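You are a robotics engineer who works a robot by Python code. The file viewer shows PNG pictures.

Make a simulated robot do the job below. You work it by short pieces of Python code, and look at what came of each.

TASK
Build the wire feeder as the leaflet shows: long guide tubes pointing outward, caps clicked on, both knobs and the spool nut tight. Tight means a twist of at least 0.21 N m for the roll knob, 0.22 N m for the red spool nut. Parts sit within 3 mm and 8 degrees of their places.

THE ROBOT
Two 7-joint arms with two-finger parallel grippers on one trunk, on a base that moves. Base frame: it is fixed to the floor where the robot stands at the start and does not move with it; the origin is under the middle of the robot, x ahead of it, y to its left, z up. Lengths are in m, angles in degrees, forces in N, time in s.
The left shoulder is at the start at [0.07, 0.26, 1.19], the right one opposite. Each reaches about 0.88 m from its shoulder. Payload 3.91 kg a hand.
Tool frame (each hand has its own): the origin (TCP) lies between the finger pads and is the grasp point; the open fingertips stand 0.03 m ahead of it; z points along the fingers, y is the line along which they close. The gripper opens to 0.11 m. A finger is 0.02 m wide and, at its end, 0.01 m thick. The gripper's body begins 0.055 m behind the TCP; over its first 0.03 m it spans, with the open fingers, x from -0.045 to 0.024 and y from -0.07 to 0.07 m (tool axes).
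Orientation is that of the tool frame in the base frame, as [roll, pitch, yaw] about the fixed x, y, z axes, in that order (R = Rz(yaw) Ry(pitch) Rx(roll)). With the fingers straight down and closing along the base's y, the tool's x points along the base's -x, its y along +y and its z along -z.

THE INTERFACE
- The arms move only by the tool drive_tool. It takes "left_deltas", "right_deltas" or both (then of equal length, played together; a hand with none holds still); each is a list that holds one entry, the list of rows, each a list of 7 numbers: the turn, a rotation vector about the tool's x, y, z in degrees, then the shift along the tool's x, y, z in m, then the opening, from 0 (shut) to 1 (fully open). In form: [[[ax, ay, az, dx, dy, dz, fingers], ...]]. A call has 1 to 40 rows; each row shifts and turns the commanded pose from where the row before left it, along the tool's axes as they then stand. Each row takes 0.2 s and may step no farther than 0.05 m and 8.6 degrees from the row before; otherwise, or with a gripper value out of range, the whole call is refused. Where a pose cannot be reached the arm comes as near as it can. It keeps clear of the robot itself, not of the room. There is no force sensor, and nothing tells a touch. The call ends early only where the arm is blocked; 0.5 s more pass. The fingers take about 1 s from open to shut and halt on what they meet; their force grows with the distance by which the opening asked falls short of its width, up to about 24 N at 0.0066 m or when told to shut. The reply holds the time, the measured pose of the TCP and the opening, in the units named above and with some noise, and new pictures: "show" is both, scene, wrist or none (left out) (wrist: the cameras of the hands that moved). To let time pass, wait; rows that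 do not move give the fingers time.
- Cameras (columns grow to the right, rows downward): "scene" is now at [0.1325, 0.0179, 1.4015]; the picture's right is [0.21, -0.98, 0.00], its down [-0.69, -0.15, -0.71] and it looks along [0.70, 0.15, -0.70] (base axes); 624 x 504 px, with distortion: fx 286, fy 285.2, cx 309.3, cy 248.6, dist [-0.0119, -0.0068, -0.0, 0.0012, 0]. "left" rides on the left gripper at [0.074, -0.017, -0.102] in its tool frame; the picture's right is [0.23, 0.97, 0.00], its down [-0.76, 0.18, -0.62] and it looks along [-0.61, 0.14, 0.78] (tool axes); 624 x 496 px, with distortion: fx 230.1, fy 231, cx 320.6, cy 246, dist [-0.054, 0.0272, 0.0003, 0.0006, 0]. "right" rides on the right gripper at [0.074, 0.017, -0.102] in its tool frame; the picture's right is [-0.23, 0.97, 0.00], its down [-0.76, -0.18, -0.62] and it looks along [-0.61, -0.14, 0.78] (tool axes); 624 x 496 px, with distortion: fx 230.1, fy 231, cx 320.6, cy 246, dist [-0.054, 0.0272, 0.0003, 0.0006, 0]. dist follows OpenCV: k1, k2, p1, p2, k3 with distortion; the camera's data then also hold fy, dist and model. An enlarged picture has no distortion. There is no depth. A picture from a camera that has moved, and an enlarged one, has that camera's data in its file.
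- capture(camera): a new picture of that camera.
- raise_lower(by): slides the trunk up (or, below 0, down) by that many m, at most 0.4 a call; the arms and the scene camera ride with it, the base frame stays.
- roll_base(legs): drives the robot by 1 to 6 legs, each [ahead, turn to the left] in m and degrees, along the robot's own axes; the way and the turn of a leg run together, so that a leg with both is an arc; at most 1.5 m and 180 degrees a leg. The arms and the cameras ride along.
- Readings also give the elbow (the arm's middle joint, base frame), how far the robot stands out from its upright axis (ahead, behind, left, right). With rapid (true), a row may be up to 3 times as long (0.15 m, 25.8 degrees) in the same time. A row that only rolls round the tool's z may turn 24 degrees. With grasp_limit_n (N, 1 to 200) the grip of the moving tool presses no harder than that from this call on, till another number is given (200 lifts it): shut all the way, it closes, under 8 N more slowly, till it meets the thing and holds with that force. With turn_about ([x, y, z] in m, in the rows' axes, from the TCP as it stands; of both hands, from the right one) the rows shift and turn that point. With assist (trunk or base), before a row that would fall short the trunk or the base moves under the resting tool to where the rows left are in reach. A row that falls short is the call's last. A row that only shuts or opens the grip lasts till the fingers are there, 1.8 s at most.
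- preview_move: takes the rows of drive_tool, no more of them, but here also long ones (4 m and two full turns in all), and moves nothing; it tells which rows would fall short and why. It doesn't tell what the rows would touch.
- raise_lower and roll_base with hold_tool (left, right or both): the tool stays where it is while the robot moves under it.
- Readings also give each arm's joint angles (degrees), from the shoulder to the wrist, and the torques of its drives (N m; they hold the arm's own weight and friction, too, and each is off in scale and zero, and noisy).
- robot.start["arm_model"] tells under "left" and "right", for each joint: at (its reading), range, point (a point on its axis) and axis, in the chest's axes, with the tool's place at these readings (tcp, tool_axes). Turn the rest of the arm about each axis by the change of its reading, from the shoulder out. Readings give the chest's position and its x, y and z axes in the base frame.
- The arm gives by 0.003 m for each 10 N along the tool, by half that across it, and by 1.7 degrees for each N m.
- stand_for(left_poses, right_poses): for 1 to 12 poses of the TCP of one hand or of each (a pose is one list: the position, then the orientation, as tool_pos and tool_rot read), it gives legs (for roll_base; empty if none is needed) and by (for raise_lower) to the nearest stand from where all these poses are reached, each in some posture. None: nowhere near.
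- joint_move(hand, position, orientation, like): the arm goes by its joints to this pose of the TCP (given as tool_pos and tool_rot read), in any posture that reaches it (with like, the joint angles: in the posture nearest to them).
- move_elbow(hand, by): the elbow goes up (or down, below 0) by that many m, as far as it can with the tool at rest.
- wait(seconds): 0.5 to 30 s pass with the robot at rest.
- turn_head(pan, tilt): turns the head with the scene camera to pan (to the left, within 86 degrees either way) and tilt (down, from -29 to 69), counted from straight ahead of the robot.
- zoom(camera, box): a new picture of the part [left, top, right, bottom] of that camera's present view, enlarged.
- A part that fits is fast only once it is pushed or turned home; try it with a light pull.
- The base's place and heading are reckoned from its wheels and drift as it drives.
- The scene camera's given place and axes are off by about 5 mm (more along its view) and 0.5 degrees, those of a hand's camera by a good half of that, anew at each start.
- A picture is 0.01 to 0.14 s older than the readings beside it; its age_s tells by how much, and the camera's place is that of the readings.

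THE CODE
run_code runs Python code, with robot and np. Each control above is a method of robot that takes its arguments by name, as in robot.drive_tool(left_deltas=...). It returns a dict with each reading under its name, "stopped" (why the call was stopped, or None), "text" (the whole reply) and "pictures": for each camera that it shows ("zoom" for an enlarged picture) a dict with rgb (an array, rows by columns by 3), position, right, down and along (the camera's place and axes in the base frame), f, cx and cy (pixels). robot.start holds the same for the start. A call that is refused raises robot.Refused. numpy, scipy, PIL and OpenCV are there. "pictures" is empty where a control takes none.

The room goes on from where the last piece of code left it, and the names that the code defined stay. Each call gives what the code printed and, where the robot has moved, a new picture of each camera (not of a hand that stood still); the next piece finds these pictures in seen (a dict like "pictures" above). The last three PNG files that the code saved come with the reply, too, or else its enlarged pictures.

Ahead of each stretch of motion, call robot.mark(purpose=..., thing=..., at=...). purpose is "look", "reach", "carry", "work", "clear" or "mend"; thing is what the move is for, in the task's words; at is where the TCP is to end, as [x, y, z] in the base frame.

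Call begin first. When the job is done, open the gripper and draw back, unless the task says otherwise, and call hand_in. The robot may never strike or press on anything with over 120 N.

Request:
begin()

```text
The code runs in /workdir/runs/start0.
clock: 0.0
left_tool_pos: [0.4686, 0.4284, 1.2013]
left_tool_rot: [-179.9, 0.0, -179.9]
left_width: 0.11
left_joint angles: [-22.2, 144.1, 26.5, 98.5, -72.6, 46.6, 129.9]
left_joint torques: [13.68, 8.87, 4.17, -5.36, -0.13, 0.0, 0.02]
left_elbow: [0.2187, 0.4708, 1.4716]
right_tool_pos: [0.4567, -0.0179, 1.1767]
right_tool_rot: [180.0, 0.0, -179.9]
right_width: 0.11
right_joint angles: [140.8, 1.1, -114.5, 96.7, -59.8, 47.8, -172.5]
right_joint torques: [14.26, 6.1, 2.95, -5.87, -0.06, 0.44, -0.23]
right_elbow: [0.3184, -0.2385, 1.4769]
trunk travel left (down, up): [-0.7, 0.24]
robot x, y, heading: [0.002, 0.0021, -0.0]
stands out: [0.521, 0.284, 0.553, 0.328]
chest position: [-0.0006, -0.0009, 1.1904]
chest axes: [[1.0, 0.0, -0.0002], [0.0, 1.0, -0.0002], [0.0002, 0.0002, 1.0]]
head pan, tilt: [12.1, 44.5]
at 0 s; pictures: scene, right, left
```

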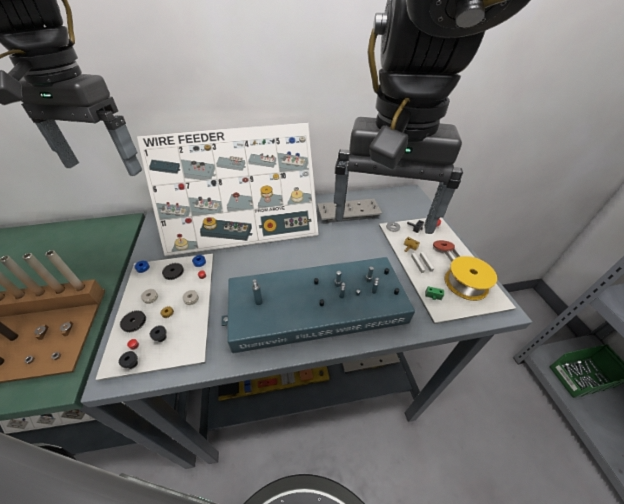

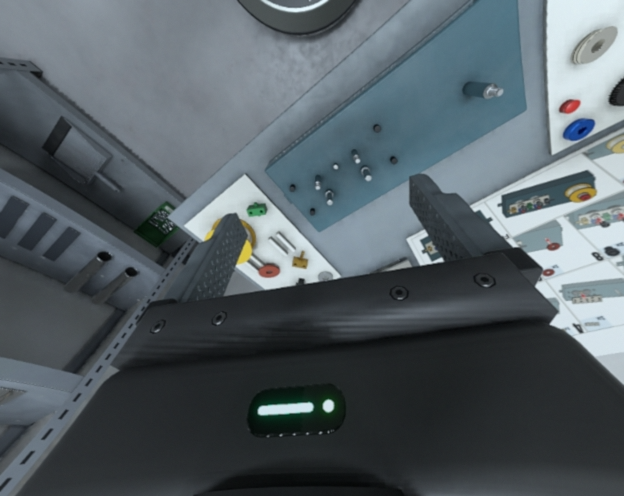

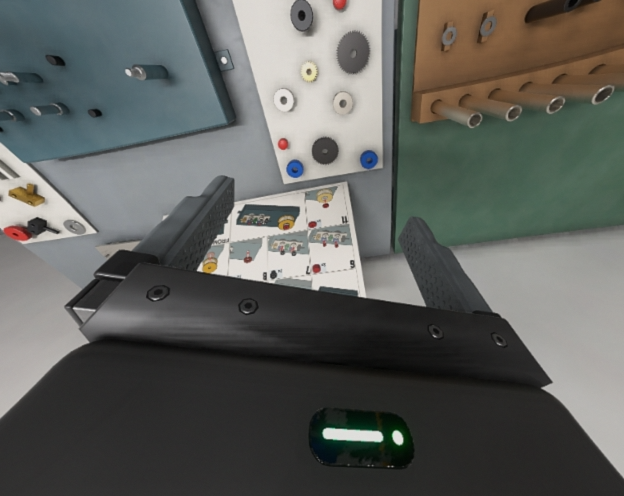

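```python
from PIL import Image
import cv2, json
print(robot.start.keys())
print(json.dumps(robot.start['arm_model']))
def save(p,name):
    Image.fromarray(np.asarray(p['rgb']).astype(np.uint8)).save(name)
r=robot.zoom(camera='scene',box=[130,115,330,265])
print({k:v for k,v in r['pictures']['zoom'].items() if k!='rgb'}, r['pictures']['zoom']['rgb'].shape)
save(r['pictures']['zoom'],'z1.png')
```

```text
dict_keys(['stopped', 'text', 'clock', 'left_tool_pos', 'left_tool_rot', 'left_width', 'left_joint angles', 'left_joint torques', 'left_elbow', 'right_tool_pos', 'right_tool_rot', 'right_width', 'right_joint angles', 'right_joint torques', 'right_elbow', 'trunk travel left (down, up)', 'robot x, y, heading', 'stands out', 'chest position', 'chest axes', 'head pan, tilt', 'pictures', 'arm_model'])
{"left": {"at": [-22.24, 144.08, 26.53, 98.5, -72.56, 46.64, 129.92], "range": [[-66.0, 170.0], [-23.0, 147.0], [-147.0, 147.0], [2.0, 144.0], [-84.0, 84.0], [-115.0, 115.0], [-172.0, 172.0]], "point": [[0.0698, 0.1876, 0.0001], [0.0698, 0.2599, 0.0001], [0.1046, 0.3265, 0.0852], [0.2145, 0.4707, 0.2808], [0.4305, 0.3839, 0.2557], [0.4667, 0.4271, 0.2024], [0.4667, 0.4271, 0.1474]], "axis": [[0.0, -1.0, -0.0002], [0.9256, 0.0001, -0.3784], [-0.3064, -0.5865, -0.7497], [0.2149, 0.7246, -0.6548], [-0.4401, -0.5267, -0.7273], [-0.7674, 0.6412, 0.0], [-0.0002, -0.0002, 1.0]], "slides": [false, false, false, false, false, false, false], "tcp": [0.4667, 0.4272, 0.0124], "tool_axes": [[-1.0, -0.0006, -0.0002], [-0.0006, 1.0, 0.0002], [0.0002, 0.0002, -1.0]]}, "right": {"at": [140.81, 1.05, -114.49, 96.72, -59.79, 47.76, -172.46], "range": [[-66.0, 170.0], [-23.0, 147.0], [-147.0, 147.0], [2.0, 144.0], [-84.0, 84.0], [-115.0, 115.0], [-172.0, 172.0]], "point": [[0.0698, -0.188, 0.0001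], [0.0698, -0.2604, 0.0], [0.1415, -0.2625, 0.088], [0.3191, -0.2392, 0.2856], [0.3991, -0.0262, 0.2302], [0.456, -0.0186, 0.1781], [0.4561, -0.0186, 0.1231]], "axis": [[0.0, -1.0, -0.0002], [0.7752, 0.0001, -0.6317], [0.6316, -0.0185, 0.7751], [-0.7006, 0.4143, 0.5809], [0.6661, 0.088, 0.7406], [-0.1316, 0.9913, 0.0005], [0.0003, 0.0006, -1.0]], "slides": [false, false, false, false, false, false, false], "tcp": [0.4561, -0.0185, -0.0119], "tool_axes": [[-1.0, -0.0003, -0.0003], [-0.0003, 1.0, 0.0006], [0.0003, 0.0006, -1.0]]}}
{'position': array([0.1325, 0.0179, 1.4015]), 'right': array([ 2.096e-01, -9.778e-01,  1.000e-04]), 'down': array([-0.686 , -0.1472, -0.7126]), 'along': array([ 0.6968,  0.1493, -0.7016]), 'f': 882.3, 'cx': 560.1, 'cy': 434.9, 'age_s': 0.02} (503, 624, 3)
at 0 s; pictures: z1.png
```

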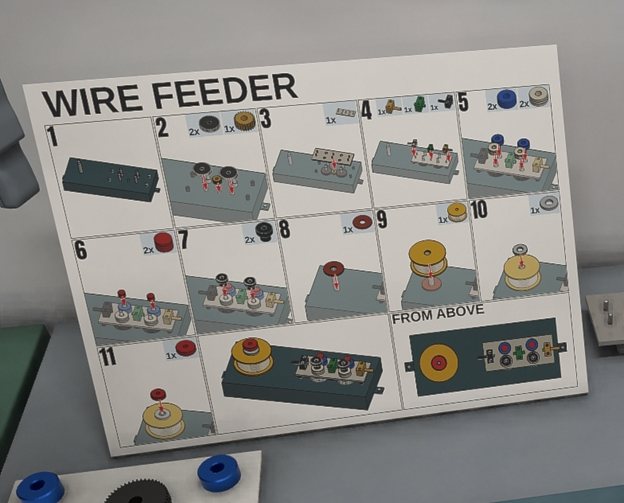

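```python
def Z(cam,box,name):
    r=robot.zoom(camera=cam,box=[int(b) for b in box]); p=r['pictures']['zoom']; save(p,name); return p
Z('scene',[172,140,248,190],'a.png')
Z('scene',[240,132,316,186],'b.png')
Z('scene',[150,180,230,226],'c.png')
```

```text
at 0 s; pictures: a.png, b.png, c.png
```

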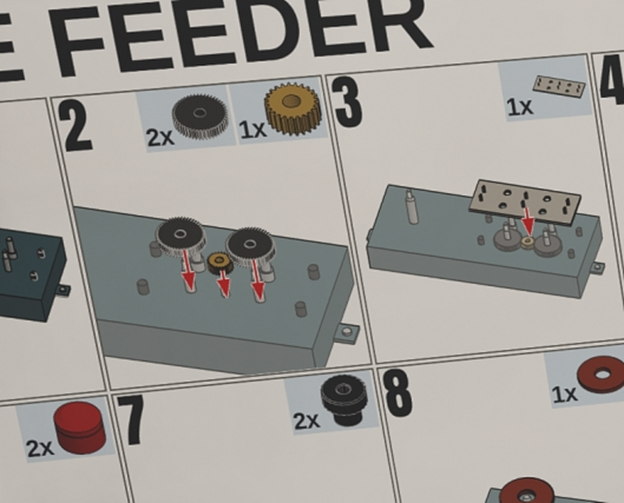

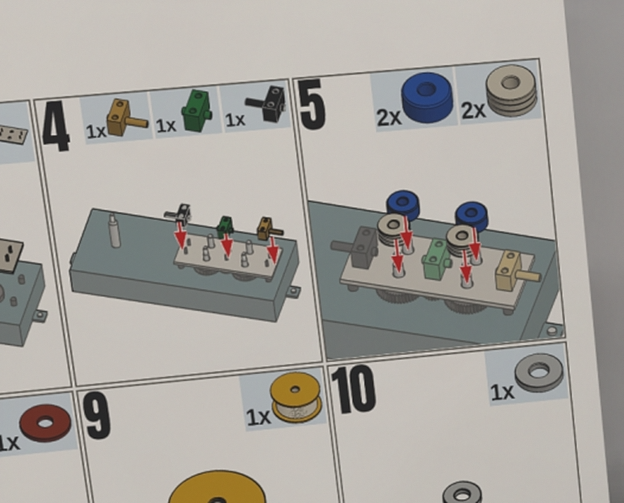

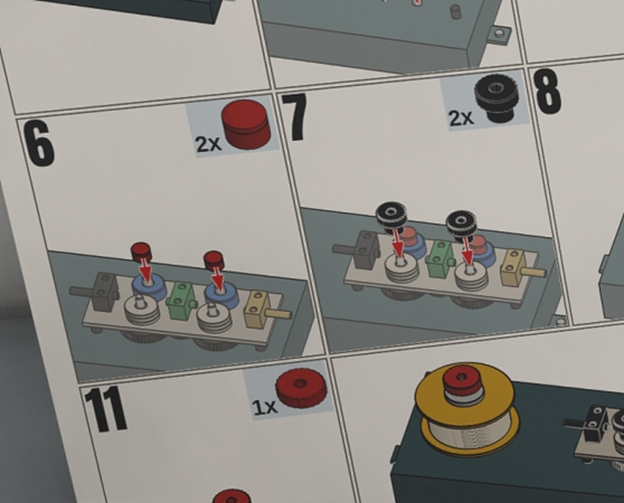

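```python
Z('scene',[220,168,316,218],'a.png')
Z('scene',[158,208,260,256],'b.png')
Z('scene',[255,200,319,246],'c.png')
```

```text
at 0 s; pictures: a.png, b.png, c.png
```

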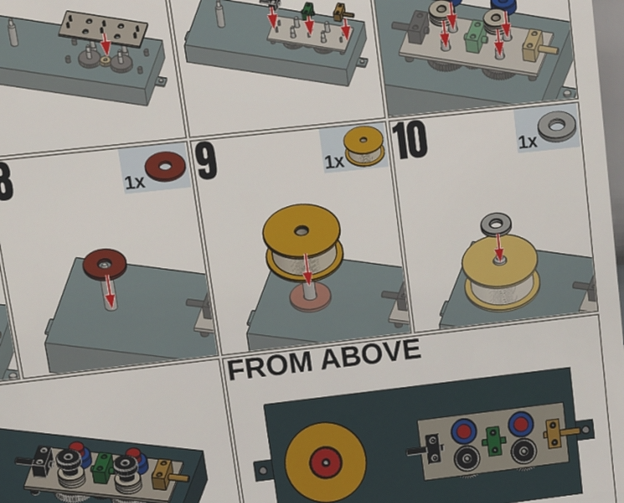

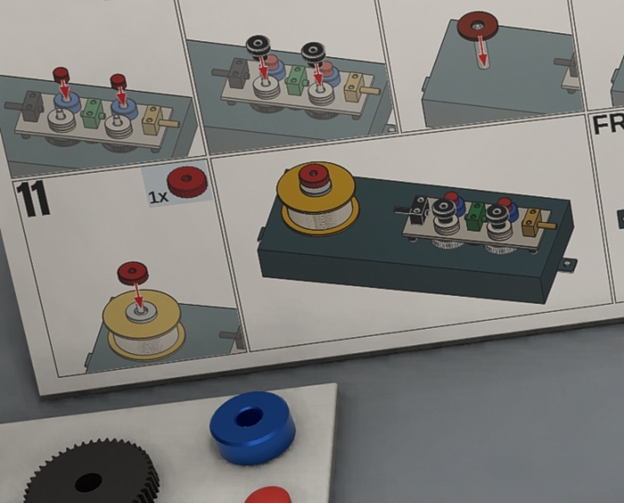

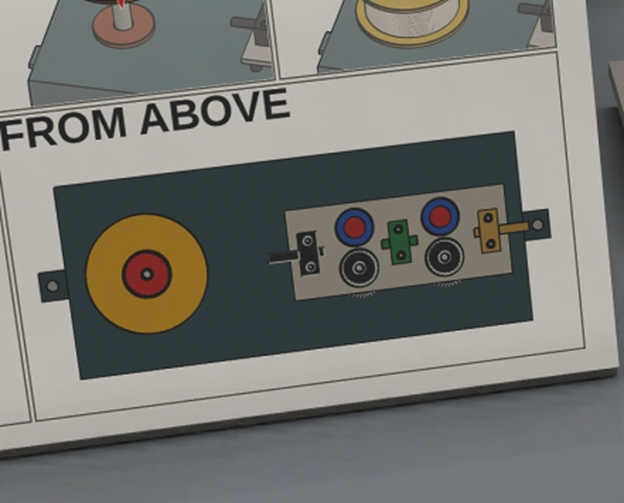

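```python
Z('scene',[90,245,230,385],'a.png')
Z('scene',[215,245,425,360],'b.png')
Z('scene',[370,205,520,330],'c.png')
```

```text
at 0 s; pictures: a.png, b.png, c.png
```

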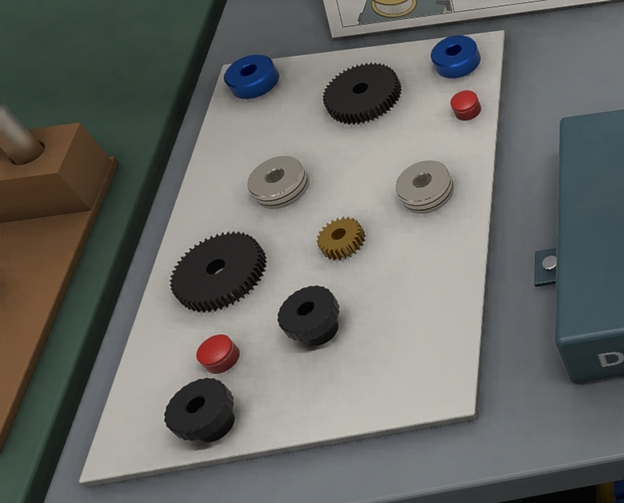

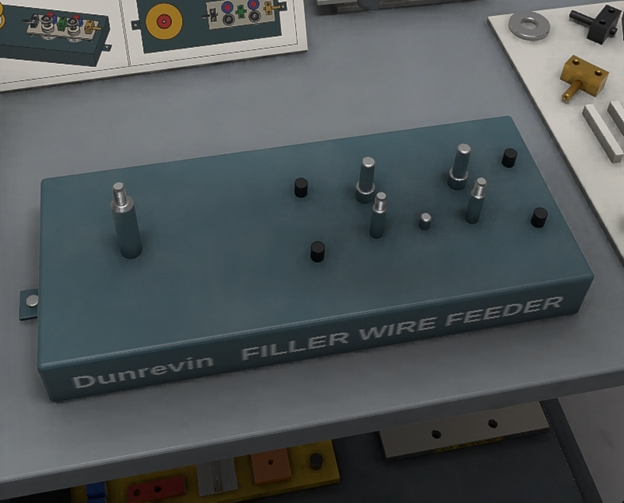

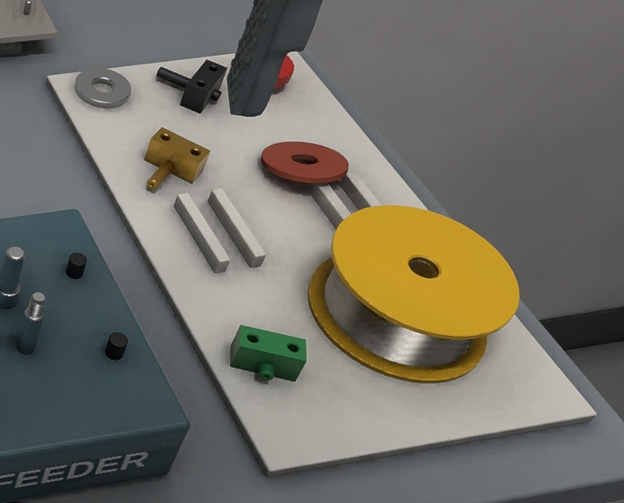

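```python
Z('scene',[305,255,409,320],'a.png')
Z('scene',[305,180,409,240],'b.png')
Z('scene',[378,205,482,305],'c.png')
```

```text
at 0 s; pictures: a.png, b.png, c.png
```

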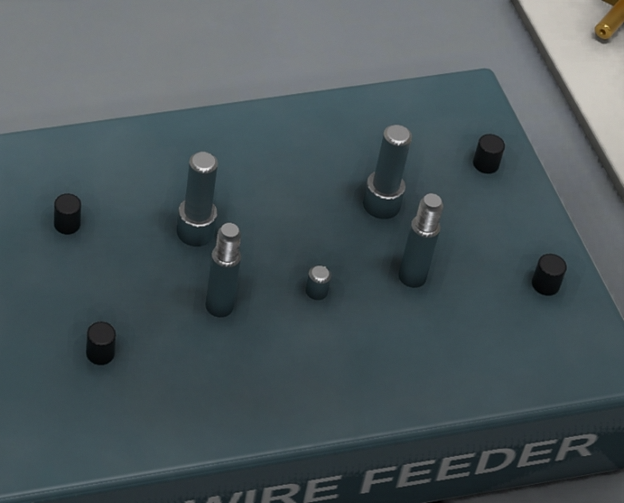

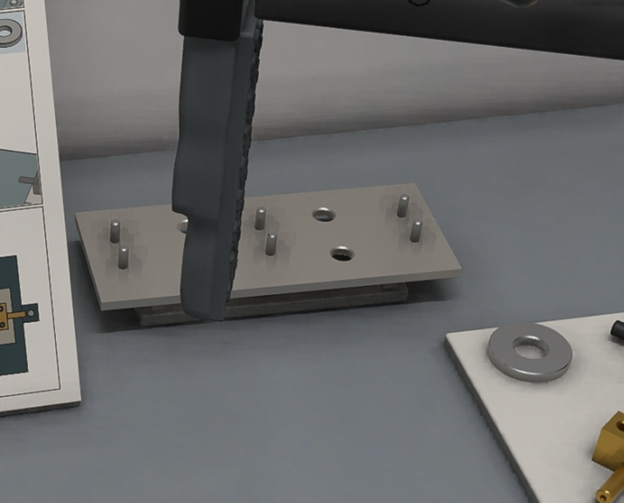

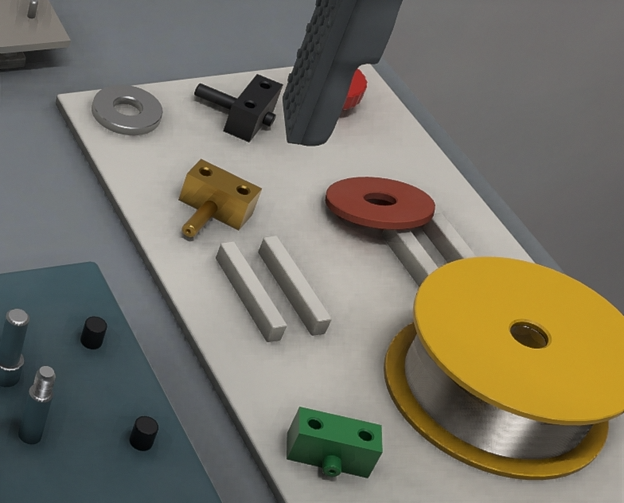

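```python
import time
for c in ['scene','left','right']:
    print(c,{k:v for k,v in robot.start['pictures'][c].items() if k!='rgb'})
zl1=Z('left',[240,0,420,200],'a.png')
zr1=Z('right',[260,100,420,240],'b.png')
zr2=Z('right',[190,170,350,300],'c.png')
```

```text
scene {'position': array([0.1325, 0.0179, 1.4015]), 'right': array([ 2.096e-01, -9.778e-01,  1.000e-04]), 'down': array([-0.686 , -0.1472, -0.7126]), 'along': array([ 0.6968,  0.1493, -0.7016]), 'f': 286.0, 'cx': 309.3, 'cy': 248.6, 'fy': 285.2, 'dist': array([-0.0119, -0.0068, -0.    ,  0.0012,  0.    ]), 'model': 'radial', 'age_s': 0.02}
left {'position': array([0.3939, 0.4111, 1.3044]), 'right': array([-2.274e-01,  9.738e-01,  6.000e-04]), 'down': array([0.7617, 0.1775, 0.6233]), 'along': array([ 0.6068,  0.1422, -0.782 ]), 'f': 230.1, 'cx': 320.6, 'cy': 246.0, 'fy': 231.0, 'dist': array([-0.054 ,  0.0272,  0.0003,  0.0006,  0.    ]), 'model': 'radial', 'age_s': 0.02}
right {'position': array([3.8260e-01, 2.0000e-04, 1.2792e+00]), 'right': array([ 2.258e-01,  9.742e-01, -3.000e-04]), 'down': array([ 0.7613, -0.1763,  0.6241]), 'along': array([ 0.608 , -0.1411, -0.7814]), 'f': 230.1, 'cx': 320.6, 'cy': 246.0, 'fy': 231.0, 'dist': array([-0.054 ,  0.0272,  0.0003,  0.0006,  0.    ]), 'model': 'radial', 'age_s': 0.019}
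at 0 s; pictures: a.png, b.png, c.png
```

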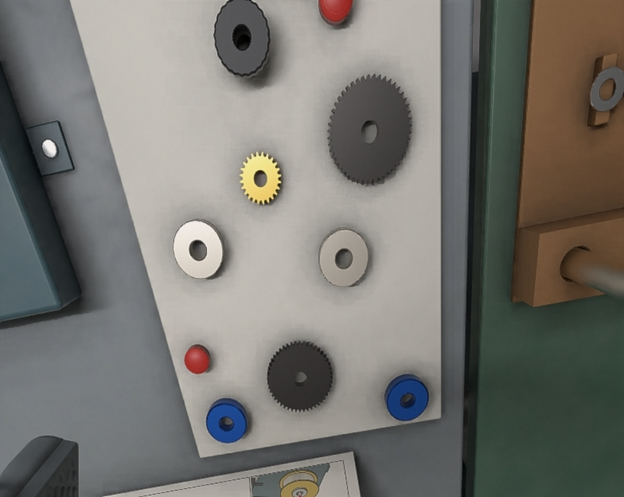

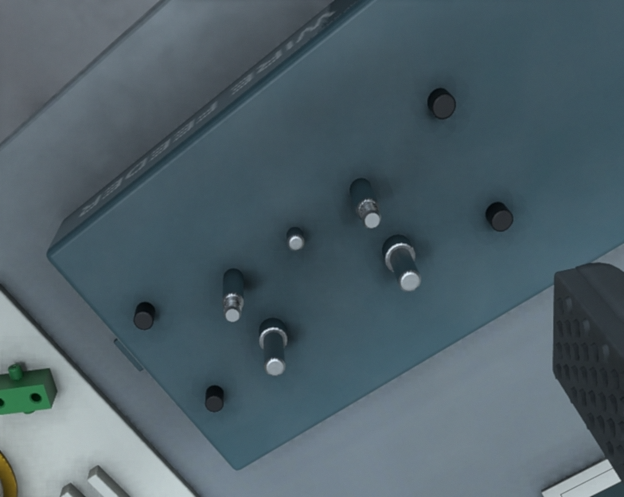

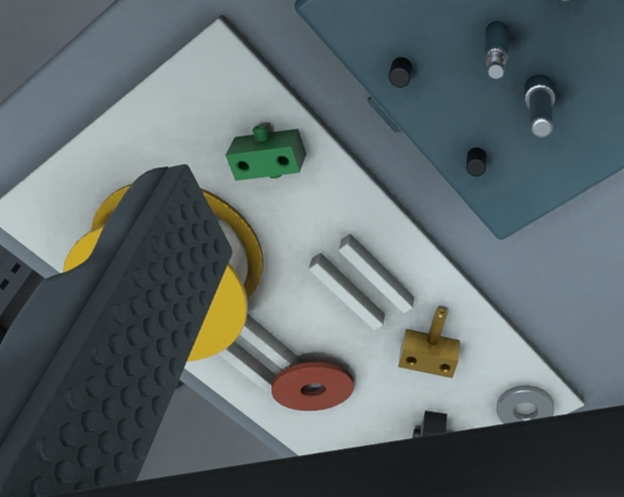

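```python
from scipy.spatial.transform import Rotation as Rot
from scipy.optimize import least_squares
np.set_printoptions(precision=4,suppress=True,linewidth=160)
def camR(p):
    R=np.array([p['right'],p['down'],p['along']],float).T
    U,S,Vt=np.linalg.svd(R); return U@Vt
def Kof(p): return np.array([[p['f'],0,p['cx']],[0,p.get('fy',p['f']),p['cy']],[0,0,1.]])
def ray(p,u,v):
    if 'dist' in p:
        x,y=cv2.undistortPoints(np.array([[[u,v]]],float),Kof(p),np.array(p['dist'],float))[0,0]
    else: x,y=(u-p['cx'])/p['f'],(v-p['cy'])/p['f']
    d=camR(p)@np.array([x,y,1.]); return np.array(p['position'],float),d/np.linalg.norm(d)
def proj(p,X):
    X=np.atleast_2d(np.array(X,float)); c=(X-np.array(p['position']))@camR(p)
    if 'dist' in p:
        return cv2.projectPoints(c.reshape(-1,1,3),np.zeros(3),np.zeros(3),Kof(p),np.array(p['dist'],float))[0].reshape(-1,2)
    return np.c_[p['f']*c[:,0]/c[:,2]+p['cx'],p['f']*c[:,1]/c[:,2]+p['cy']]
def onz(p,u,v,z):
    o,d=ray(p,u,v); return o+d*(z-o[2])/d[2]
def tri(*obs):
    A=np.zeros((3,3));b=np.zeros(3);rs=[]
    for p,u,v in obs:
        o,d=ray(p,u,v);M=np.eye(3)-np.outer(d,d);A+=M;b+=M@o;rs.append((o,M))
    X=np.linalg.solve(A,b); return X,np.array([np.linalg.norm(M@(X-o)) for o,M in rs])*1000
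sA=Z('scene',[305,255,409,320],'s.png'); sL=Z('scene',[90,245,230,385],'s.png'); sR=Z('scene',[378,205,482,305],'s.png'); sB=Z('scene',[215,245,425,360],'s.png'); sP=Z('scene',[305,180,409,240],'s.png')
for n,a,b in [('idlerL',(202,161),(409,282)),('idlerR',(397,134),(275,367)),('driveL',(229,230),(372,219)),('driveR',(432,201),(233,314)),('mid',(319,273),(296,242)),('pFL',(101,333),(443,105)),('pBL',(67,204),(501,219)),('pFR',(551,264),(143,319)),('pBR',(491,144),(214,402))]:
    print(n,*tri((sA,*a),(zr1,*b)))
for n,a,b in [('gearFar',(360,88),(300,378)),('gearNear',(215,266),(370,131)),('pinion',(339,234),(260,179)),('rollL',(275,175),(344,258)),('rollR',(422,180),(198,250)),('blueL',(249,69),(408,400)),('blueR',(453,49),(227,424)),('knob1',(306,308),(241,37)),('corner',(504,31),(200,457)),('cornerL',(223,65),(441,418))]:
    print(n,*tri((sL,*a),(zl1,*b)))
for n,a,b in [('disc',(379,199),(313,389)),('washer',(127,103),(525,409)),('gr1',(315,424),(283,160)),('gr2',(366,436),(242,165)),('br1',(206,171),(445,367)),('br2',(244,189),(411,360)),('corner',(57,94),(584,404))]:
    print(n,*tri((sR,*a),(zr2,*b)))
import os; os.remove('s.png')
zl2=Z('left',[0,0,240,170],'a.png')
zr3=Z('right',[430,40,550,140],'b.png')
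```

```text
idlerL [0.5349 0.0402 0.938 ] [0.0569 0.0569]
idlerR [ 0.5627 -0.0264  0.9376] [0.5065 0.5065]
driveL [0.502  0.027  0.9431] [0.3516 0.3516]
driveR [ 0.5305 -0.0394  0.9414] [0.7527 0.7527]
mid [ 0.5165 -0.006   0.9094] [0.4122 0.4122]
pFL [0.473  0.0646 0.9122] [0.0449 0.0449]
pBL [0.5261 0.0868 0.9124] [0.0837 0.0837]
pFR [ 0.5364 -0.0863  0.911 ] [0.4122 0.4122]
pBR [ 0.5898 -0.0641  0.9108] [0.5943 0.5943]
gearFar [0.5152 0.4473 0.8698] [1.0153 1.0153]
gearNear [0.3684 0.4539 0.8717] [0.8427 0.8427]
pinion [0.4051 0.395  0.8698] [0.5742 0.5742]
rollL [0.4334 0.4568 0.8745] [1.1969 1.1969]
rollR [0.4505 0.3628 0.8738] [0.5808 0.5808]
blueL [0.5115 0.5309 0.8737] [1.6312 1.6312]
blueR [0.5611 0.3996 0.8726] [0.8011 0.8011]
knob1 [0.3488 0.3741 0.8868] [0.7137 0.7137]
corner [0.5996 0.3817 0.8573] [0.1222 0.1222]
cornerL [0.5226 0.5666 0.8584] [1.0676 1.0676]
disc [ 0.7605 -0.2226  0.8621] [0.0152 0.0152]
washer [ 0.8008 -0.0849  0.8731] [0.4551 0.4551]
gr1 [ 0.5847 -0.1708  0.8724] [0.6007 0.6007]
gr2 [ 0.5825 -0.1932  0.8725] [0.3776 0.3776]
br1 [ 0.7532 -0.1278  0.8709] [0.6467 0.6467]
br2 [ 0.7413 -0.147   0.8721] [0.6499 0.6499]
corner [ 0.8241 -0.0474  0.8546] [0.48 0.48]
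at 0 s; pictures: a.png, b.png
```

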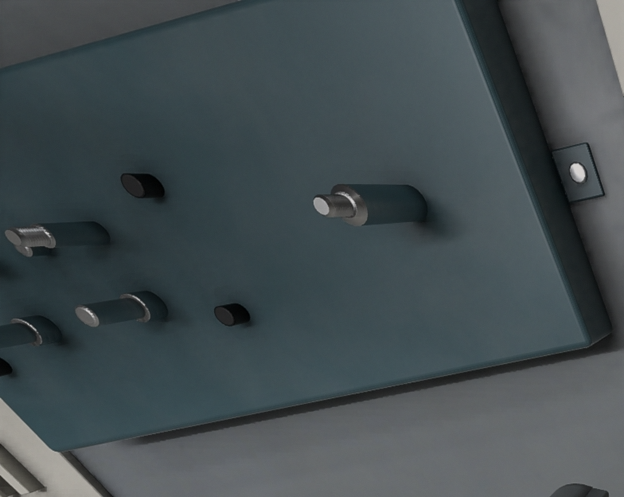

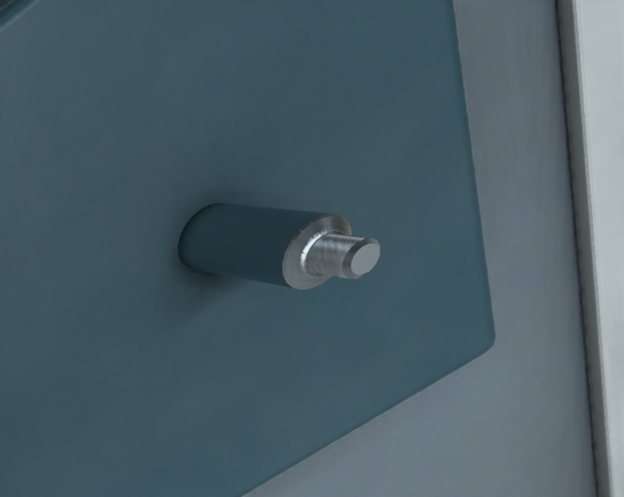

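```python
S0=robot.start['pictures']['scene']; L0=robot.start['pictures']['left']; R0=robot.start['pictures']['right']
print('spindle',*tri((sB,119,186),(zl2,322,206),(zr3,365,259)))
print('idlerL',*tri((sA,202,161),(zr1,409,282),(zl2,86,316)))
print('pFL',*tri((sA,101,333),(zr1,443,105),(zl2,134,185)))
print('table edge',onz(S0,81,402,0.853),onz(S0,531,322,0.853), onz(S0,428,182,0.853))
print('table FR corner',*tri((S0,531,322),(R0,169,215)))
print('plate',onz(sP,76,212,0.872),onz(sP,101,304,0.872),onz(sP,461,268,0.872),onz(sP,415,183,0.872))
print('nut',onz(sR,340,85,0.87),'spool',onz(sR,530,333,0.90))
for z in [0.1,0.2,0.3,0.4]:
    print(z,'base front',onz(S0,305,474,z),onz(R0,305,34,z))
print('legs',onz(S0,410,420,0),onz(S0,212,464,0))
for z in [0.15,0.2,0.3]: print('shelf',z,onz(S0,215,428,z),onz(S0,415,395,z))
Z('scene',[180,330,480,503],'a.png')
Z('right',[180,0,480,200],'b.png')
print(robot.capture(camera='right')['text'])
```

```text
spindle [0.4506 0.1931 0.9723] [0.0326 0.3258 0.3536]
idlerL [0.5331 0.0397 0.9415] [0.9876 0.2308 0.8091]
pFL [0.4726 0.0644 0.9132] [0.2867 0.1494 0.1841]
table edge [0.2075 0.4526 0.853 ] [ 0.5547 -0.3862  0.853 ] [ 1.1011 -0.2105  0.853 ]
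table FR corner [ 0.5608 -0.3912  0.8429] [2.0689 2.0689]
plate [0.8626 0.1475 0.872 ] [0.7895 0.1209 0.872 ] [ 0.8562 -0.0516  0.872 ] [ 0.9266 -0.0251  0.872 ]
nut [ 0.8479 -0.2081  0.87  ] spool [ 0.637  -0.2635  0.9   ]
0.1 base front [0.2816 0.0664 0.1   ] [ 0.2739 -0.037   0.1   ]
0.2 base front [0.2702 0.0627 0.2   ] [ 0.2831 -0.0338  0.2   ]
0.3 base front [0.2587 0.059  0.3   ] [ 0.2924 -0.0307  0.3   ]
0.4 base front [0.2472 0.0552 0.4   ] [ 0.3016 -0.0275  0.4   ]
legs [ 0.5729 -0.3357  0.    ] [0.2445 0.4389 0.    ]
shelf 0.15 [0.3403 0.432  0.15  ] [ 0.6249 -0.3208  0.15  ]
shelf 0.2 [0.332  0.4154 0.2   ] [ 0.6052 -0.3073  0.2   ]
shelf 0.3 [0.3154 0.3823 0.3   ] [ 0.5658 -0.2802  0.3   ]
taken
at 0 s; pictures: a.png, b.png
```

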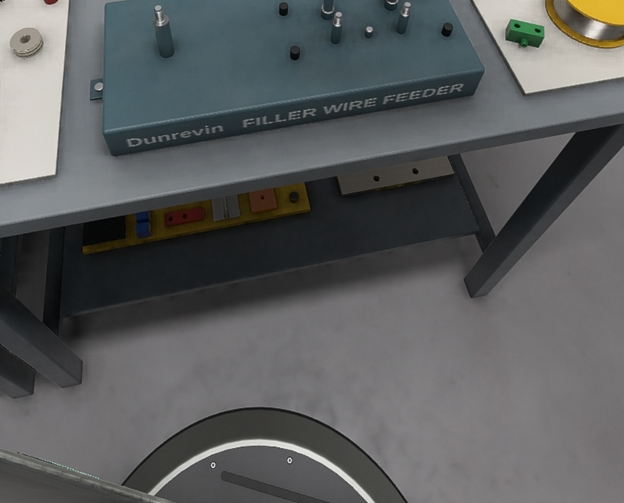

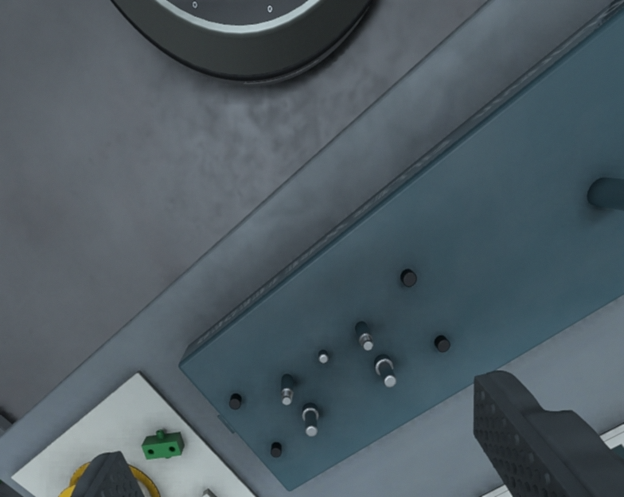

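```python
for i in range(4):
    r=robot.capture(camera='right'); p=r['pictures']['right']; print(p['position'],p['right'],p['along'])
print(r.keys())
for i in range(3):
    p=robot.zoom(camera='scene',box=[300,250,404,334])['pictures']['zoom']; print(p['position'],p['right'],p['along'],p['f'],p['cx'],p['cy'],p['rgb'].shape)
AM=robot.start['arm_model']
def fk(h,q,full=False):
    m=AM[h]; R=np.eye(3); t=np.zeros(3); pts=[];axs=[]
    for i in range(7):
        a=np.array(m['axis'][i]);a=a/np.linalg.norm(a);p=np.array(m['point'][i])
        pts.append(R@p+t);axs.append(R@a)
        Ri=Rot.from_rotvec(a*np.radians(q[i]-m['at'][i])).as_matrix()
        t=R@(p-Ri@p)+t; R=R@Ri
    P=R@np.array(m['tcp'])+t; RR=R@np.array(m['tool_axes']).T
    return (P,RR,np.array(pts),np.array(axs)) if full else (P,RR)
def Rdown(yaw): # yaw: heading of the tool's -x (the way the hand camera looks)
    return Rot.from_euler('z',yaw,degrees=True).as_matrix()@np.diag([-1.,1,-1])
def ik(h,P,R,q0,w=0.002):
    rg=np.array(AM[h]['range']); q0=np.clip(q0,rg[:,0]+1.01,rg[:,1]-1.01)
    def f(q):
        p,r=fk(h,q); return np.r_[(p-P)*1000,Rot.from_matrix(r@R.T).as_rotvec()*200,w*(q-q0)]
    s=least_squares(f,q0,bounds=(rg[:,0]+1,rg[:,1]-1)); return s.x,np.linalg.norm(s.fun[:6])
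def chest(P,bx,by,bh,cz):
    Rb=Rot.from_euler('z',bh,degrees=True).as_matrix(); return Rb.T@(np.array(P)-[bx,by,cz])
print(fk('left',[0]*7,True)[2]); print(fk('left',[0]*7,True)[3]); print(fk('left',[0]*7))
TL=dict(gearFar=[0.515,0.447,0.892],gearNear=[0.368,0.454,0.892],knob2=[0.29,0.40,0.90],blueL=[0.511,0.531,0.892],dR=[0.53,-0.039,0.935],dRhi=[0.53,-0.039,1.03],iR=[0.563,-0.026,0.95])
TR=dict(plate=[0.858,0.048,0.89],platehi=[0.858,0.048,0.96],nut=[0.848,-0.208,0.89],spool=[0.637,-0.2635,0.91],green=[0.583,-0.18,0.89],sp=[0.45,0.193,0.93],sphi=[0.45,0.193,1.05],mid=[0.532,0.0,0.94])
for (bx,by,bh,cz) in [(0.15,0,22.5,1.19),(0.137,0.027,22.5,1.19),(0.15,0,22.5,1.12)]:
    print(bx,by,bh,cz)
    for h,T in (('left',TL),('right',TR)):
        for n,P in T.items():
            q,e=ik(h,chest(P,bx,by,bh,cz),Rdown(22.5-bh),np.array(AM[h]['at'])); print(h,n,np.round(q),round(e,1))
```

```text
[0.3826 0.0002 1.2792] [ 0.2258  0.9742 -0.0003] [ 0.608  -0.1411 -0.7814]
[0.3826 0.0002 1.2792] [ 0.2258  0.9742 -0.0003] [ 0.608  -0.1411 -0.7814]
[0.3826 0.0002 1.2792] [ 0.2258  0.9742 -0.0003] [ 0.608  -0.1411 -0.7814]
[0.3826 0.0002 1.2792] [ 0.2258  0.9742 -0.0003] [ 0.608  -0.1411 -0.7814]
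dict_keys(['stopped', 'text', 'taken', 'pictures'])
[0.1325 0.0179 1.4015] [ 0.2096 -0.9778  0.0001] [ 0.6968  0.1493 -0.7016] 1704.6 57.3 -8.4 (503, 624, 3)
[0.1325 0.0179 1.4015] [ 0.2096 -0.9778  0.0001] [ 0.6968  0.1493 -0.7016] 1704.6 57.3 -8.4 (503, 624, 3)
[0.1325 0.0179 1.4015] [ 0.2096 -0.9778  0.0001] [ 0.6968  0.1493 -0.7016] 1704.6 57.3 -8.4 (503, 624, 3)
[[ 0.0698  0.1876  0.0001]
 [ 0.0698  0.2599  0.0001]
 [ 0.0698  0.2599 -0.1134]
 [ 0.1008  0.2599 -0.3783]
 [ 0.0697  0.26   -0.6104]
 [ 0.0698  0.2601 -0.688 ]
 [ 0.0698  0.2601 -0.743 ]]
[[ 0.     -1.     -0.0002]
 [ 1.      0.      0.0001]
 [-0.0001 -0.0002  1.    ]
 [ 0.0002 -1.     -0.0001]
 [ 1.      0.0001  0.    ]
 [ 0.0002 -1.     -0.0001]
 [-0.     -0.0001  1.    ]]
(array([ 0.0698,  0.2601, -0.878 ]), array([[-1.    , -0.0001,  0.    ],
       [-0.0001,  1.    ,  0.0001],
       [-0.    ,  0.0001, -1.    ]]))
0.15 0 22.5 1.19
left gearFar [-65. 146.  41. 111. -47.   7. 162.] 22.7
left gearNear [-59. 138.  31. 134. -48.  -6. 167.] 0.0
left knob2 [-55. 146.  15. 143. -32. -10. 170.] 33.8
left blueL [-65. 146.  34.  99. -47.  14. 150.] 1.6
left dR [-65. 146.  57. 139. -18.  -5. 171.] 300.3
left dRhi [-65. 146.  67. 137. -22.  -1. 171.] 282.6
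left iR [-65. 146.  59. 136. -20.  -3. 171.] 294.7
right plate [ 111.    8. -146.   83.  -39.   15. -171.] 98.6
right platehi [ 119.    9. -146.   86.  -39.   21. -171.] 96.7
right nut [ 114.   32. -146.  111.  -60.  -14. -171.] 147.5
right spool [ 108.   53. -125.  143.  -83.  -13. -171.] 72.1
right green [  96.   48. -111.  143.  -82.   -9. -171.] 28.9
right sp [ 116.  -16. -116.  111.  -51.   12. -144.] 0.0
right sphi [ 130.  -11. -106.  112.  -53.   28. -144.] 0.0
right mid [ 118.   13. -125.  139.  -52.   -0. -153.] 0.0
0.137 0.027 22.5 1.19
left gearFar [-65. 146.  43. 113. -46.   6. 164.] 37.7
left gearNear [-58. 146.  26. 134. -40.  -7. 171.] 4.1
left knob2 [-57. 146.  21. 143. -33.  -9. 171.] 40.0
left blueL [-65. 146.  37. 102. -46.  12. 154.] 12.9
left dR [-65. 146.  57. 139. -17.  -5. 171.] 323.9
left dRhi [-65. 146.  67. 137. -21.  -1. 171.] 305.2
left iR [-65. 146.  60. 136. -19.  -3. 171.] 318.5
right plate [ 111.   11. -146.   84.  -40.   13. -171.] 108.4
right platehi [ 119.   12. -146.   87.  -40.   18. -171.] 107.0
right nut [ 113.   34. -146.  110.  -62.  -16. -171.] 160.1
right spool [ 111.   54. -131.  143.  -83.  -16. -171.] 85.6
right green [  98.   50. -114.  143.  -83.  -11. -171.] 41.0
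right sp [ 116.  -12. -117.  116.  -51.   10. -144.] 0.0
right sphi [ 130.   -6. -107.  117.  -52.   26. -144.] 0.0
right mid [ 118.   18. -127.  140.  -53.   -1. -157.] 0.0
0.15 0 22.5 1.12
left gearFar [-65. 146.  56. 109. -65.  14. 161.] 0.0
left gearNear [-46. 137.  31. 137. -51.   4. 170.] 0.0
left knob2 [-39. 146.  14. 143. -34.   9. 170.] 47.3
left blueL [-56. 146.  35. 101. -51.  21. 150.] 0.0
left dR [-65. 146.  64. 138. -21.  -2. 171.] 285.8
left dRhi [-65. 146.  76. 134. -27.   5. 171.] 278.9
left iR [-65. 146.  67. 134. -24.   0. 171.] 281.2
right plate [ 119.    9. -146.   86.  -39.   21. -171.] 96.7
right platehi [ 126.   10. -146.   86.  -38.   28. -171.] 97.6
right nut [ 124.   33. -146.  115.  -62.   -8. -171.] 148.4
right spool [ 123.   53. -125.  143.  -83.    3. -171.] 78.4
right green [ 115.   47. -118.  143.  -76.    7. -171.] 38.0
right sp [ 124.  -13. -110.  113.  -52.   21. -143.] 0.0
right sphi [ 137.   -8. -102.  108.  -55.   38. -147.] 0.0
right mid [ 129.   17. -120.  140.  -52.   12. -153.] 0.0
at 0 s; pictures: 032_zoom.png, 033_zoom.png, 034_zoom.png
```

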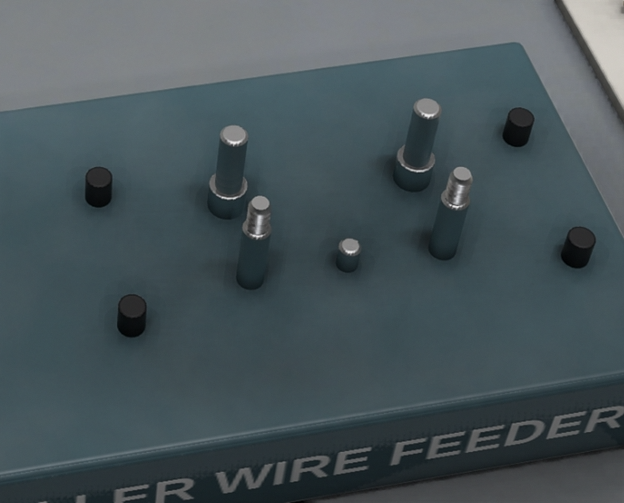

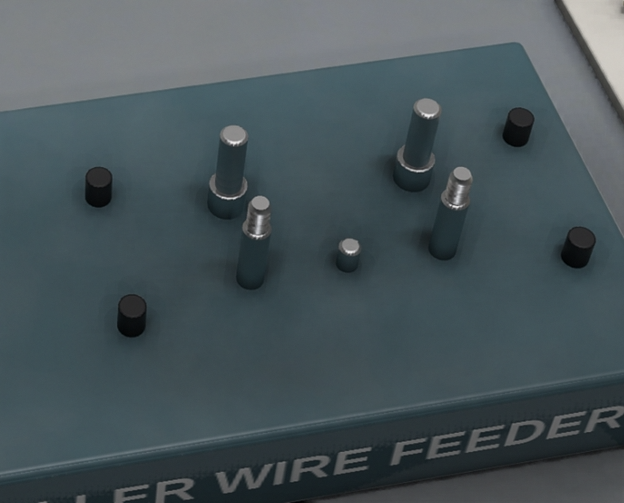

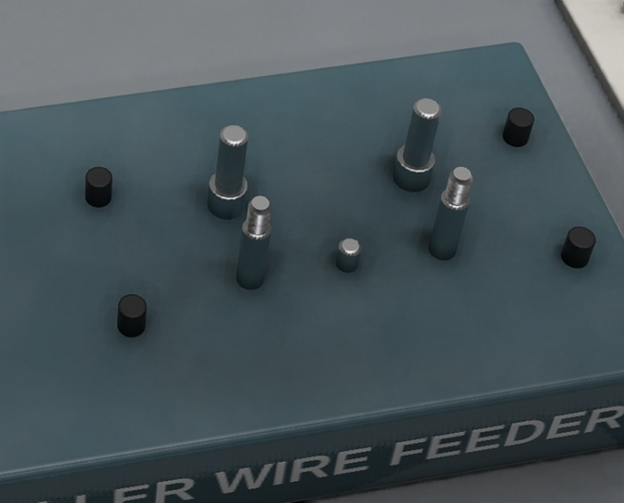

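```python
def ikm(h,P,R,q0,wm=1.0):
    rg=np.array(AM[h]['range']); q0=np.clip(q0,rg[:,0]+1.01,rg[:,1]-1.01)
    mid=rg.mean(1);half=(rg[:,1]-rg[:,0])/2
    def f(q):
        p,r=fk(h,q); m=half-np.abs(q-mid)
        return np.r_[(p-P)*1000,Rot.from_matrix(r@R.T).as_rotvec()*200,wm*np.exp(-m/15)]
    s=least_squares(f,q0,bounds=(rg[:,0]+.5,rg[:,1]-.5),max_nfev=60); q=s.x
    return q,np.linalg.norm(s.fun[:6]),(half-np.abs(q-mid)).min()
# fast fk
def _rod(a,t):
    K=np.array([[0,-a[2],a[1]],[a[2],0,-a[0]],[-a[1],a[0],0]]);return np.eye(3)+np.sin(t)*K+(1-np.cos(t))*K@K
_M={h:([np.array(a)/np.linalg.norm(a) for a in AM[h]['axis']],np.array(AM[h]['point']),np.array(AM[h]['at']),np.array(AM[h]['tcp']),np.array(AM[h]['tool_axes']).T) for h in AM}
def fk(h,q,full=False):
    ax,pt,at,tcp,ta=_M[h]; R=np.eye(3); t=np.zeros(3); pts=[];axs=[]
    for i in range(7):
        pts.append(R@pt[i]+t);axs.append(R@ax[i]); Ri=_rod(ax[i],np.radians(q[i]-at[i])); t=R@(pt[i]-Ri@pt[i])+t; R=R@Ri
    return (R@tcp+t,R@ta,np.array(pts),np.array(axs)) if full else (R@tcp+t,R@ta)
rng=np.random.default_rng(0)
def sols(h,P,R,n=10):
    rg=np.array(AM[h]['range']);out=[]
    for k in range(n):
        q,e,m=ikm(h,P,R,rng.uniform(rg[:,0],rg[:,1]))
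        if e<1 and not any(np.abs(q-o[0]).max()<25 for o in out): out.append((q,m))
    return sorted(out,key=lambda o:-o[1])
t=time.time()
bx,by,bh,cz=0.15,0,22.5,1.19
for h,T in (('left',TL),('right',TR)):
    for n,P in T.items():
        if n in('dRhi','platehi','sphi','blueL'):continue
        for q,m in sols(h,chest(P,bx,by,bh,cz),Rdown(0),8): print(h,n,np.round(q),round(m,1),fk(h,q,True)[2][3])
print(time.time()-t)
```

```text
left gearFar [ 104.   35. -121.  106.  -65.    5.  159.] 12.9 [0.3901 0.4538 0.0633]
left gearFar [ 115.  -22.  143.  108.   43.   10. -169.] 0.5 [0.4034 0.1323 0.1289]
left gearNear [114. -16. 136. 134.  46.  -7. 165.] 6.6 [0.4151 0.1734 0.1322]
left gearNear [-58. 138.  30. 134. -47.  -6. 167.] 4.9 [0.3334 0.5001 0.1303]
left gearNear [ 109.   51. -127.  134.  -66.   -6.  167.] 4.5 [0.3172 0.5402 0.0667]
right plate [  97.   10. -127.   51.  -65.   28.  135.] 18.6 [ 0.4464 -0.2985  0.0296]
right nut [ 104.   46. -126.   79.  -66.   14.  123.] 18.0 [ 0.348  -0.5141  0.0489]
right spool [-43. 123.  16. 133. -50.  -2. 149.] 11.3 [ 0.2384 -0.5722  0.1363]
right spool [114.  -3. 124. 133.  50.  -2. 149.] 11.3 [ 0.4237 -0.2664  0.1372]
right spool [ 118.   70. -131.  133.  -74.   -2.  149.] 10.5 [ 0.2131 -0.6077  0.0546]
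right sp [ 109.  -14. -109.  111.  -62.   10. -146.] 9.1 [ 0.4135 -0.1413  0.1086]
right mid [ 116.   15. -121.  139.  -56.   -0. -153.] 5.3 [ 0.4125 -0.3322  0.1467]
18.777316570281982
at 0 s; pictures: none, as the robot has not moved
```

```python
TH=np.radians(22.6)
def uv(P,th=None):
    th=TH if th is None else th
    P=np.array(P);return np.array([P[0]*np.cos(th)+P[1]*np.sin(th),-P[0]*np.sin(th)+P[1]*np.cos(th),P[2]])
def xy(U,th=None):
    return uv(U,-(TH if th is None else th))
zl3=Z('left',[0,160,160,290],'a.png')
zr4=Z('right',[340,215,444,298],'b.png')
sS=Z('scene',[180,330,480,503],'s.png'); os.remove('s.png')
for z in [0.15,0.2,0.25]: print(z,uv(onz(sS,75,316,z)),uv(onz(sS,478,235,z)))
print(uv(onz(sS,478,297,0)),uv(onz(sS,81,384,0)))
sLf=Z('scene',[130,115,330,265],'s.png'); os.remove('s.png')
print('leaflet bottom',uv(onz(sLf,113,460,0.853)),uv(onz(sLf,588,396,0.853)))
for z in [1.0,1.05,1.1]: print(z,uv(onz(sLf,22,84,z)),uv(onz(sLf,557,45,z)))
```

```text
0.15 [0.4731 0.2685 0.15  ] [ 0.4697 -0.5281  0.15  ]
0.2 [0.4594 0.2564 0.2   ] [ 0.4561 -0.5083  0.2   ]
0.25 [0.4456 0.2443 0.25  ] [ 0.4425 -0.4886  0.25  ]
[ 0.3944 -0.5335  0.    ] [0.3955 0.2874 0.    ]
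leaflet bottom [0.7168 0.2482 0.853 ] [ 0.7228 -0.1708  0.853 ]
1.0 [1.1718 0.3677 1.    ] [ 1.1739 -0.2243  1.    ]
1.05 [1.042  0.3177 1.05  ] [ 1.0438 -0.2007  1.05  ]
1.1 [0.9121 0.2676 1.1   ] [ 0.9137 -0.177   1.1   ]
at 0 s; pictures: a.png, b.png
```

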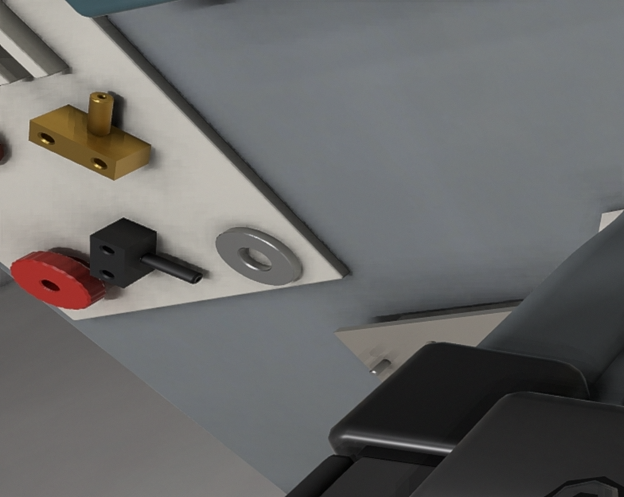

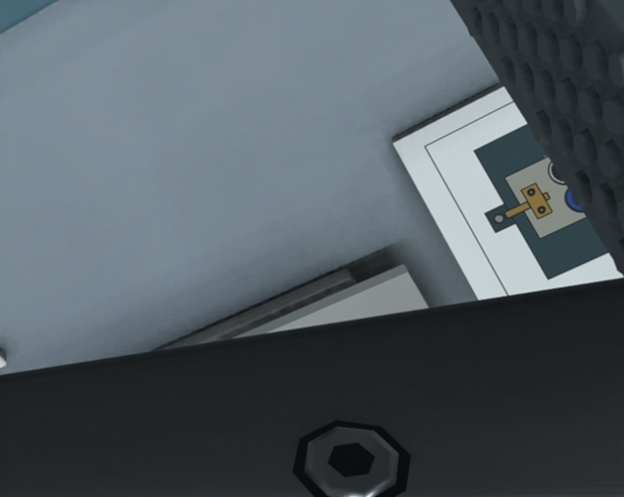

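```python
for n,o in [('plateFR',((sP,461,268),(zl3,337,329))),('plateFL',((sP,101,303),(zr4,405,267))),('washer',((sR,127,103),(zl3,256,257),(zr2,525,409))),('corner',((sR,57,94),(zl3,346,275),(zr2,584,404))),('br1',((sR,206,171),(zl3,99,165),(zr2,445,367))),('bk',((sR,250,104),(zl3,108,250)))]:
    X,e=tri(*o);print(n,X,uv(X),e)
print('nut',uv(onz(zl3,51,285,0.869)))
def ik6(h,P,q0):
    rg=np.array(AM[h]['range'])[:6]; mid=rg.mean(1);half=(rg[:,1]-rg[:,0])/2
    q0=np.clip(q0,rg[:,0]+1,rg[:,1]-1)
    def f(q):
        p,r=fk(h,np.r_[q,0]); return np.r_[(p-P)*1000,r[:2,2]*200,(r[2,2]+1)*200,np.exp(-(half-np.abs(q-mid))/15)]
    s=least_squares(f,q0,bounds=(rg[:,0]+.5,rg[:,1]-.5),max_nfev=50); q=s.x
    r=fk(h,np.r_[q,0])[1]
    return q,np.linalg.norm(s.fun[:6]),(half-np.abs(q-mid)).min(),np.degrees(np.arctan2(-r[1,0],-r[0,0]))
UL=dict(gearFar=[0.647,0.215,0.892],blueL=[0.676,0.294,0.892],knob2=[0.42,0.255,0.90],knob1=[0.466,0.21,0.9],dL=[0.474,-0.168,0.935],dR=[0.474,-0.24,0.935],dRhi=[0.474,-0.24,1.01],iR=[0.51,-0.24,0.95])
UR=dict(plate=[0.81,-0.285,0.89],nut=[0.70,-0.515,0.89],spool=[0.487,-0.488,0.91],green=[0.468,-0.39,0.89],sp=[0.49,0.005,0.93],sphi=[0.49,0.005,1.05],mid=[0.492,-0.204,0.94])
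seeds={'left':[[104,35,-121,106,-65,5],[-45,130,30,120,-47,0],[30,20,-30,90,0,-70],[60,10,-70,100,-50,-40]],'right':[[104,35,-121,106,-65,5],[104,35,121,106,65,5],[30,20,30,90,0,-70],[30,20,-30,90,0,-70],[60,10,-70,100,-50,-40]]}
print(fk('right',[0]*7,True)[3])
def survey(u0,v0,dh,cz):
    print('---',u0,v0,dh,cz)
    for h,T in (('left',UL),('right',UR)):
        for n,P in T.items():
            out=[]
            for s in seeds[h]:
                q,e,m,y=ik6(h,chest(P,u0,v0,dh,cz),np.array(s,float))
                if e<1.5 and not any(np.abs(q-o[0]).max()<15 for o in out): out.append((q,m,y))
            print(h,n,' | '.join('%s m%.0f y%.0f'%(np.round(q).astype(int),m,y) for q,m,y in out))
survey(0.13,-0.12,0,1.19); survey(0.13,-0.12,0,1.30)
```

```text
plateFR [ 0.8551 -0.0515  0.8727] [ 0.7697 -0.3762  0.8727] [0.0243 0.0243]
plateFL [0.7794 0.1191 0.8805] [ 0.7653 -0.1896  0.8805] [0.3176 0.3176]
washer [ 0.8114 -0.0867  0.8643] [ 0.7158 -0.3919  0.8643] [0.5506 0.6888 1.1806]
corner [ 0.823  -0.0473  0.8556] [ 0.7416 -0.3599  0.8556] [0.481  0.0673 0.4926]
br1 [ 0.7473 -0.1261  0.8783] [ 0.6414 -0.4036  0.8783] [1.5928 2.2657 1.3011]
bk [ 0.8123 -0.1539  0.8771] [ 0.6908 -0.4542  0.8771] [1.5703 1.5703]
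nut [ 0.7116 -0.5292  0.869 ]
[[ 0.     -1.     -0.0002]
 [-1.     -0.     -0.0002]
 [ 0.0003  0.0002 -1.    ]
 [-0.     -1.     -0.0003]
 [-1.      0.     -0.0002]
 [ 0.     -1.     -0.0002]
 [ 0.0002  0.0002 -1.    ]]
--- 0.13 -0.12 0 1.19
left gearFar [ 106   41 -125  102  -64    7] m20 y-149 | [-65 146  36 104 -48  11] m1 y-154
left blueL [ 105   45 -126   89  -65   11] m19 y-133 | [-64 143  29  93 -44  19] m2 y-142
left knob2 
left knob1 [ 111   51 -129  143  -66   -9] m1 y-175 | [-57 138  29 142 -48 -11] m2 y-173
left dL [ 110  -12 -108  115  -61    9] m11 y144
left dR [ 107  -21 -104  100  -67   12] m2 y148
left dRhi [ 120  -19 -102  102  -62   23] m4 y146
left iR [ 109  -20 -106   95  -66   16] m3 y155
right plate [  96    0 -129   42  -66   32] m18 y137 | [ 95 -18 129  40  68  31] m5 y-117 | [  53   -7   -8   60    7 -113] m2 y4
right nut [ 104   41 -125   84  -65   13] m19 y133 | [105  -9 127  86  56  17] m14 y-167
right spool [ 114   58 -129  137  -69   -4] m7 y164 | [116 -11 132 137  47  -5] m7 y156
right green [ 108   37 -128  143  -62  -12] m1 y-172
right sp [ 106  -21 -105   96  -67   13] m2 y-152
right sphi [ 126  -18 -102   98  -60   30] m5 y-149
right mid [ 115    6 -117  131  -56    4] m13 y-150
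--- 0.13 -0.12 0 1.3
left gearFar [  89   40 -120   93  -60   -2] m24 y-143
left blueL [  88   44 -119   80  -60    4] m24 y-128
left knob2 [  84   64 -122  136  -64  -28] m8 y-156
left knob1 [  87   52 -123  131  -63  -24] m13 y-164
left dL [  92  -13 -114  107  -66   -5] m10 y151
left dR [  88  -22 -109   92  -71   -2] m1 y156
left dRhi [ 101  -22 -106   98  -69    7] m1 y150
left iR [  91  -21 -110   87  -70    2] m2 y162
right plate [  82   -6 -140   24  -56   38] m7 y136 | [ 81 -11 136  21  58  39] m11 y-116 | [ 52  -5  -1  42 -33 -94] m18 y37
right nut [  87   39 -119   74  -60    6] m24 y128 | [ 90  -8 125  75  56   8] m15 y-160 | [  30    8   12   82    2 -112] m3 y-16
right spool [  90   58 -122  127  -63  -19] m17 y154 | [ 96 -12 132 127  52 -18] m11 y164
right green [  86   39 -124  131  -63  -26] m13 y176
right sp [  87  -22 -110   87  -71   -2] m1 y-161
right sphi [ 108  -21 -105   97  -67   14] m2 y-152
right mid [  96    5 -122  123  -60  -11] m21 y-156
at 0 s; pictures: none, as the robot has not moved
```

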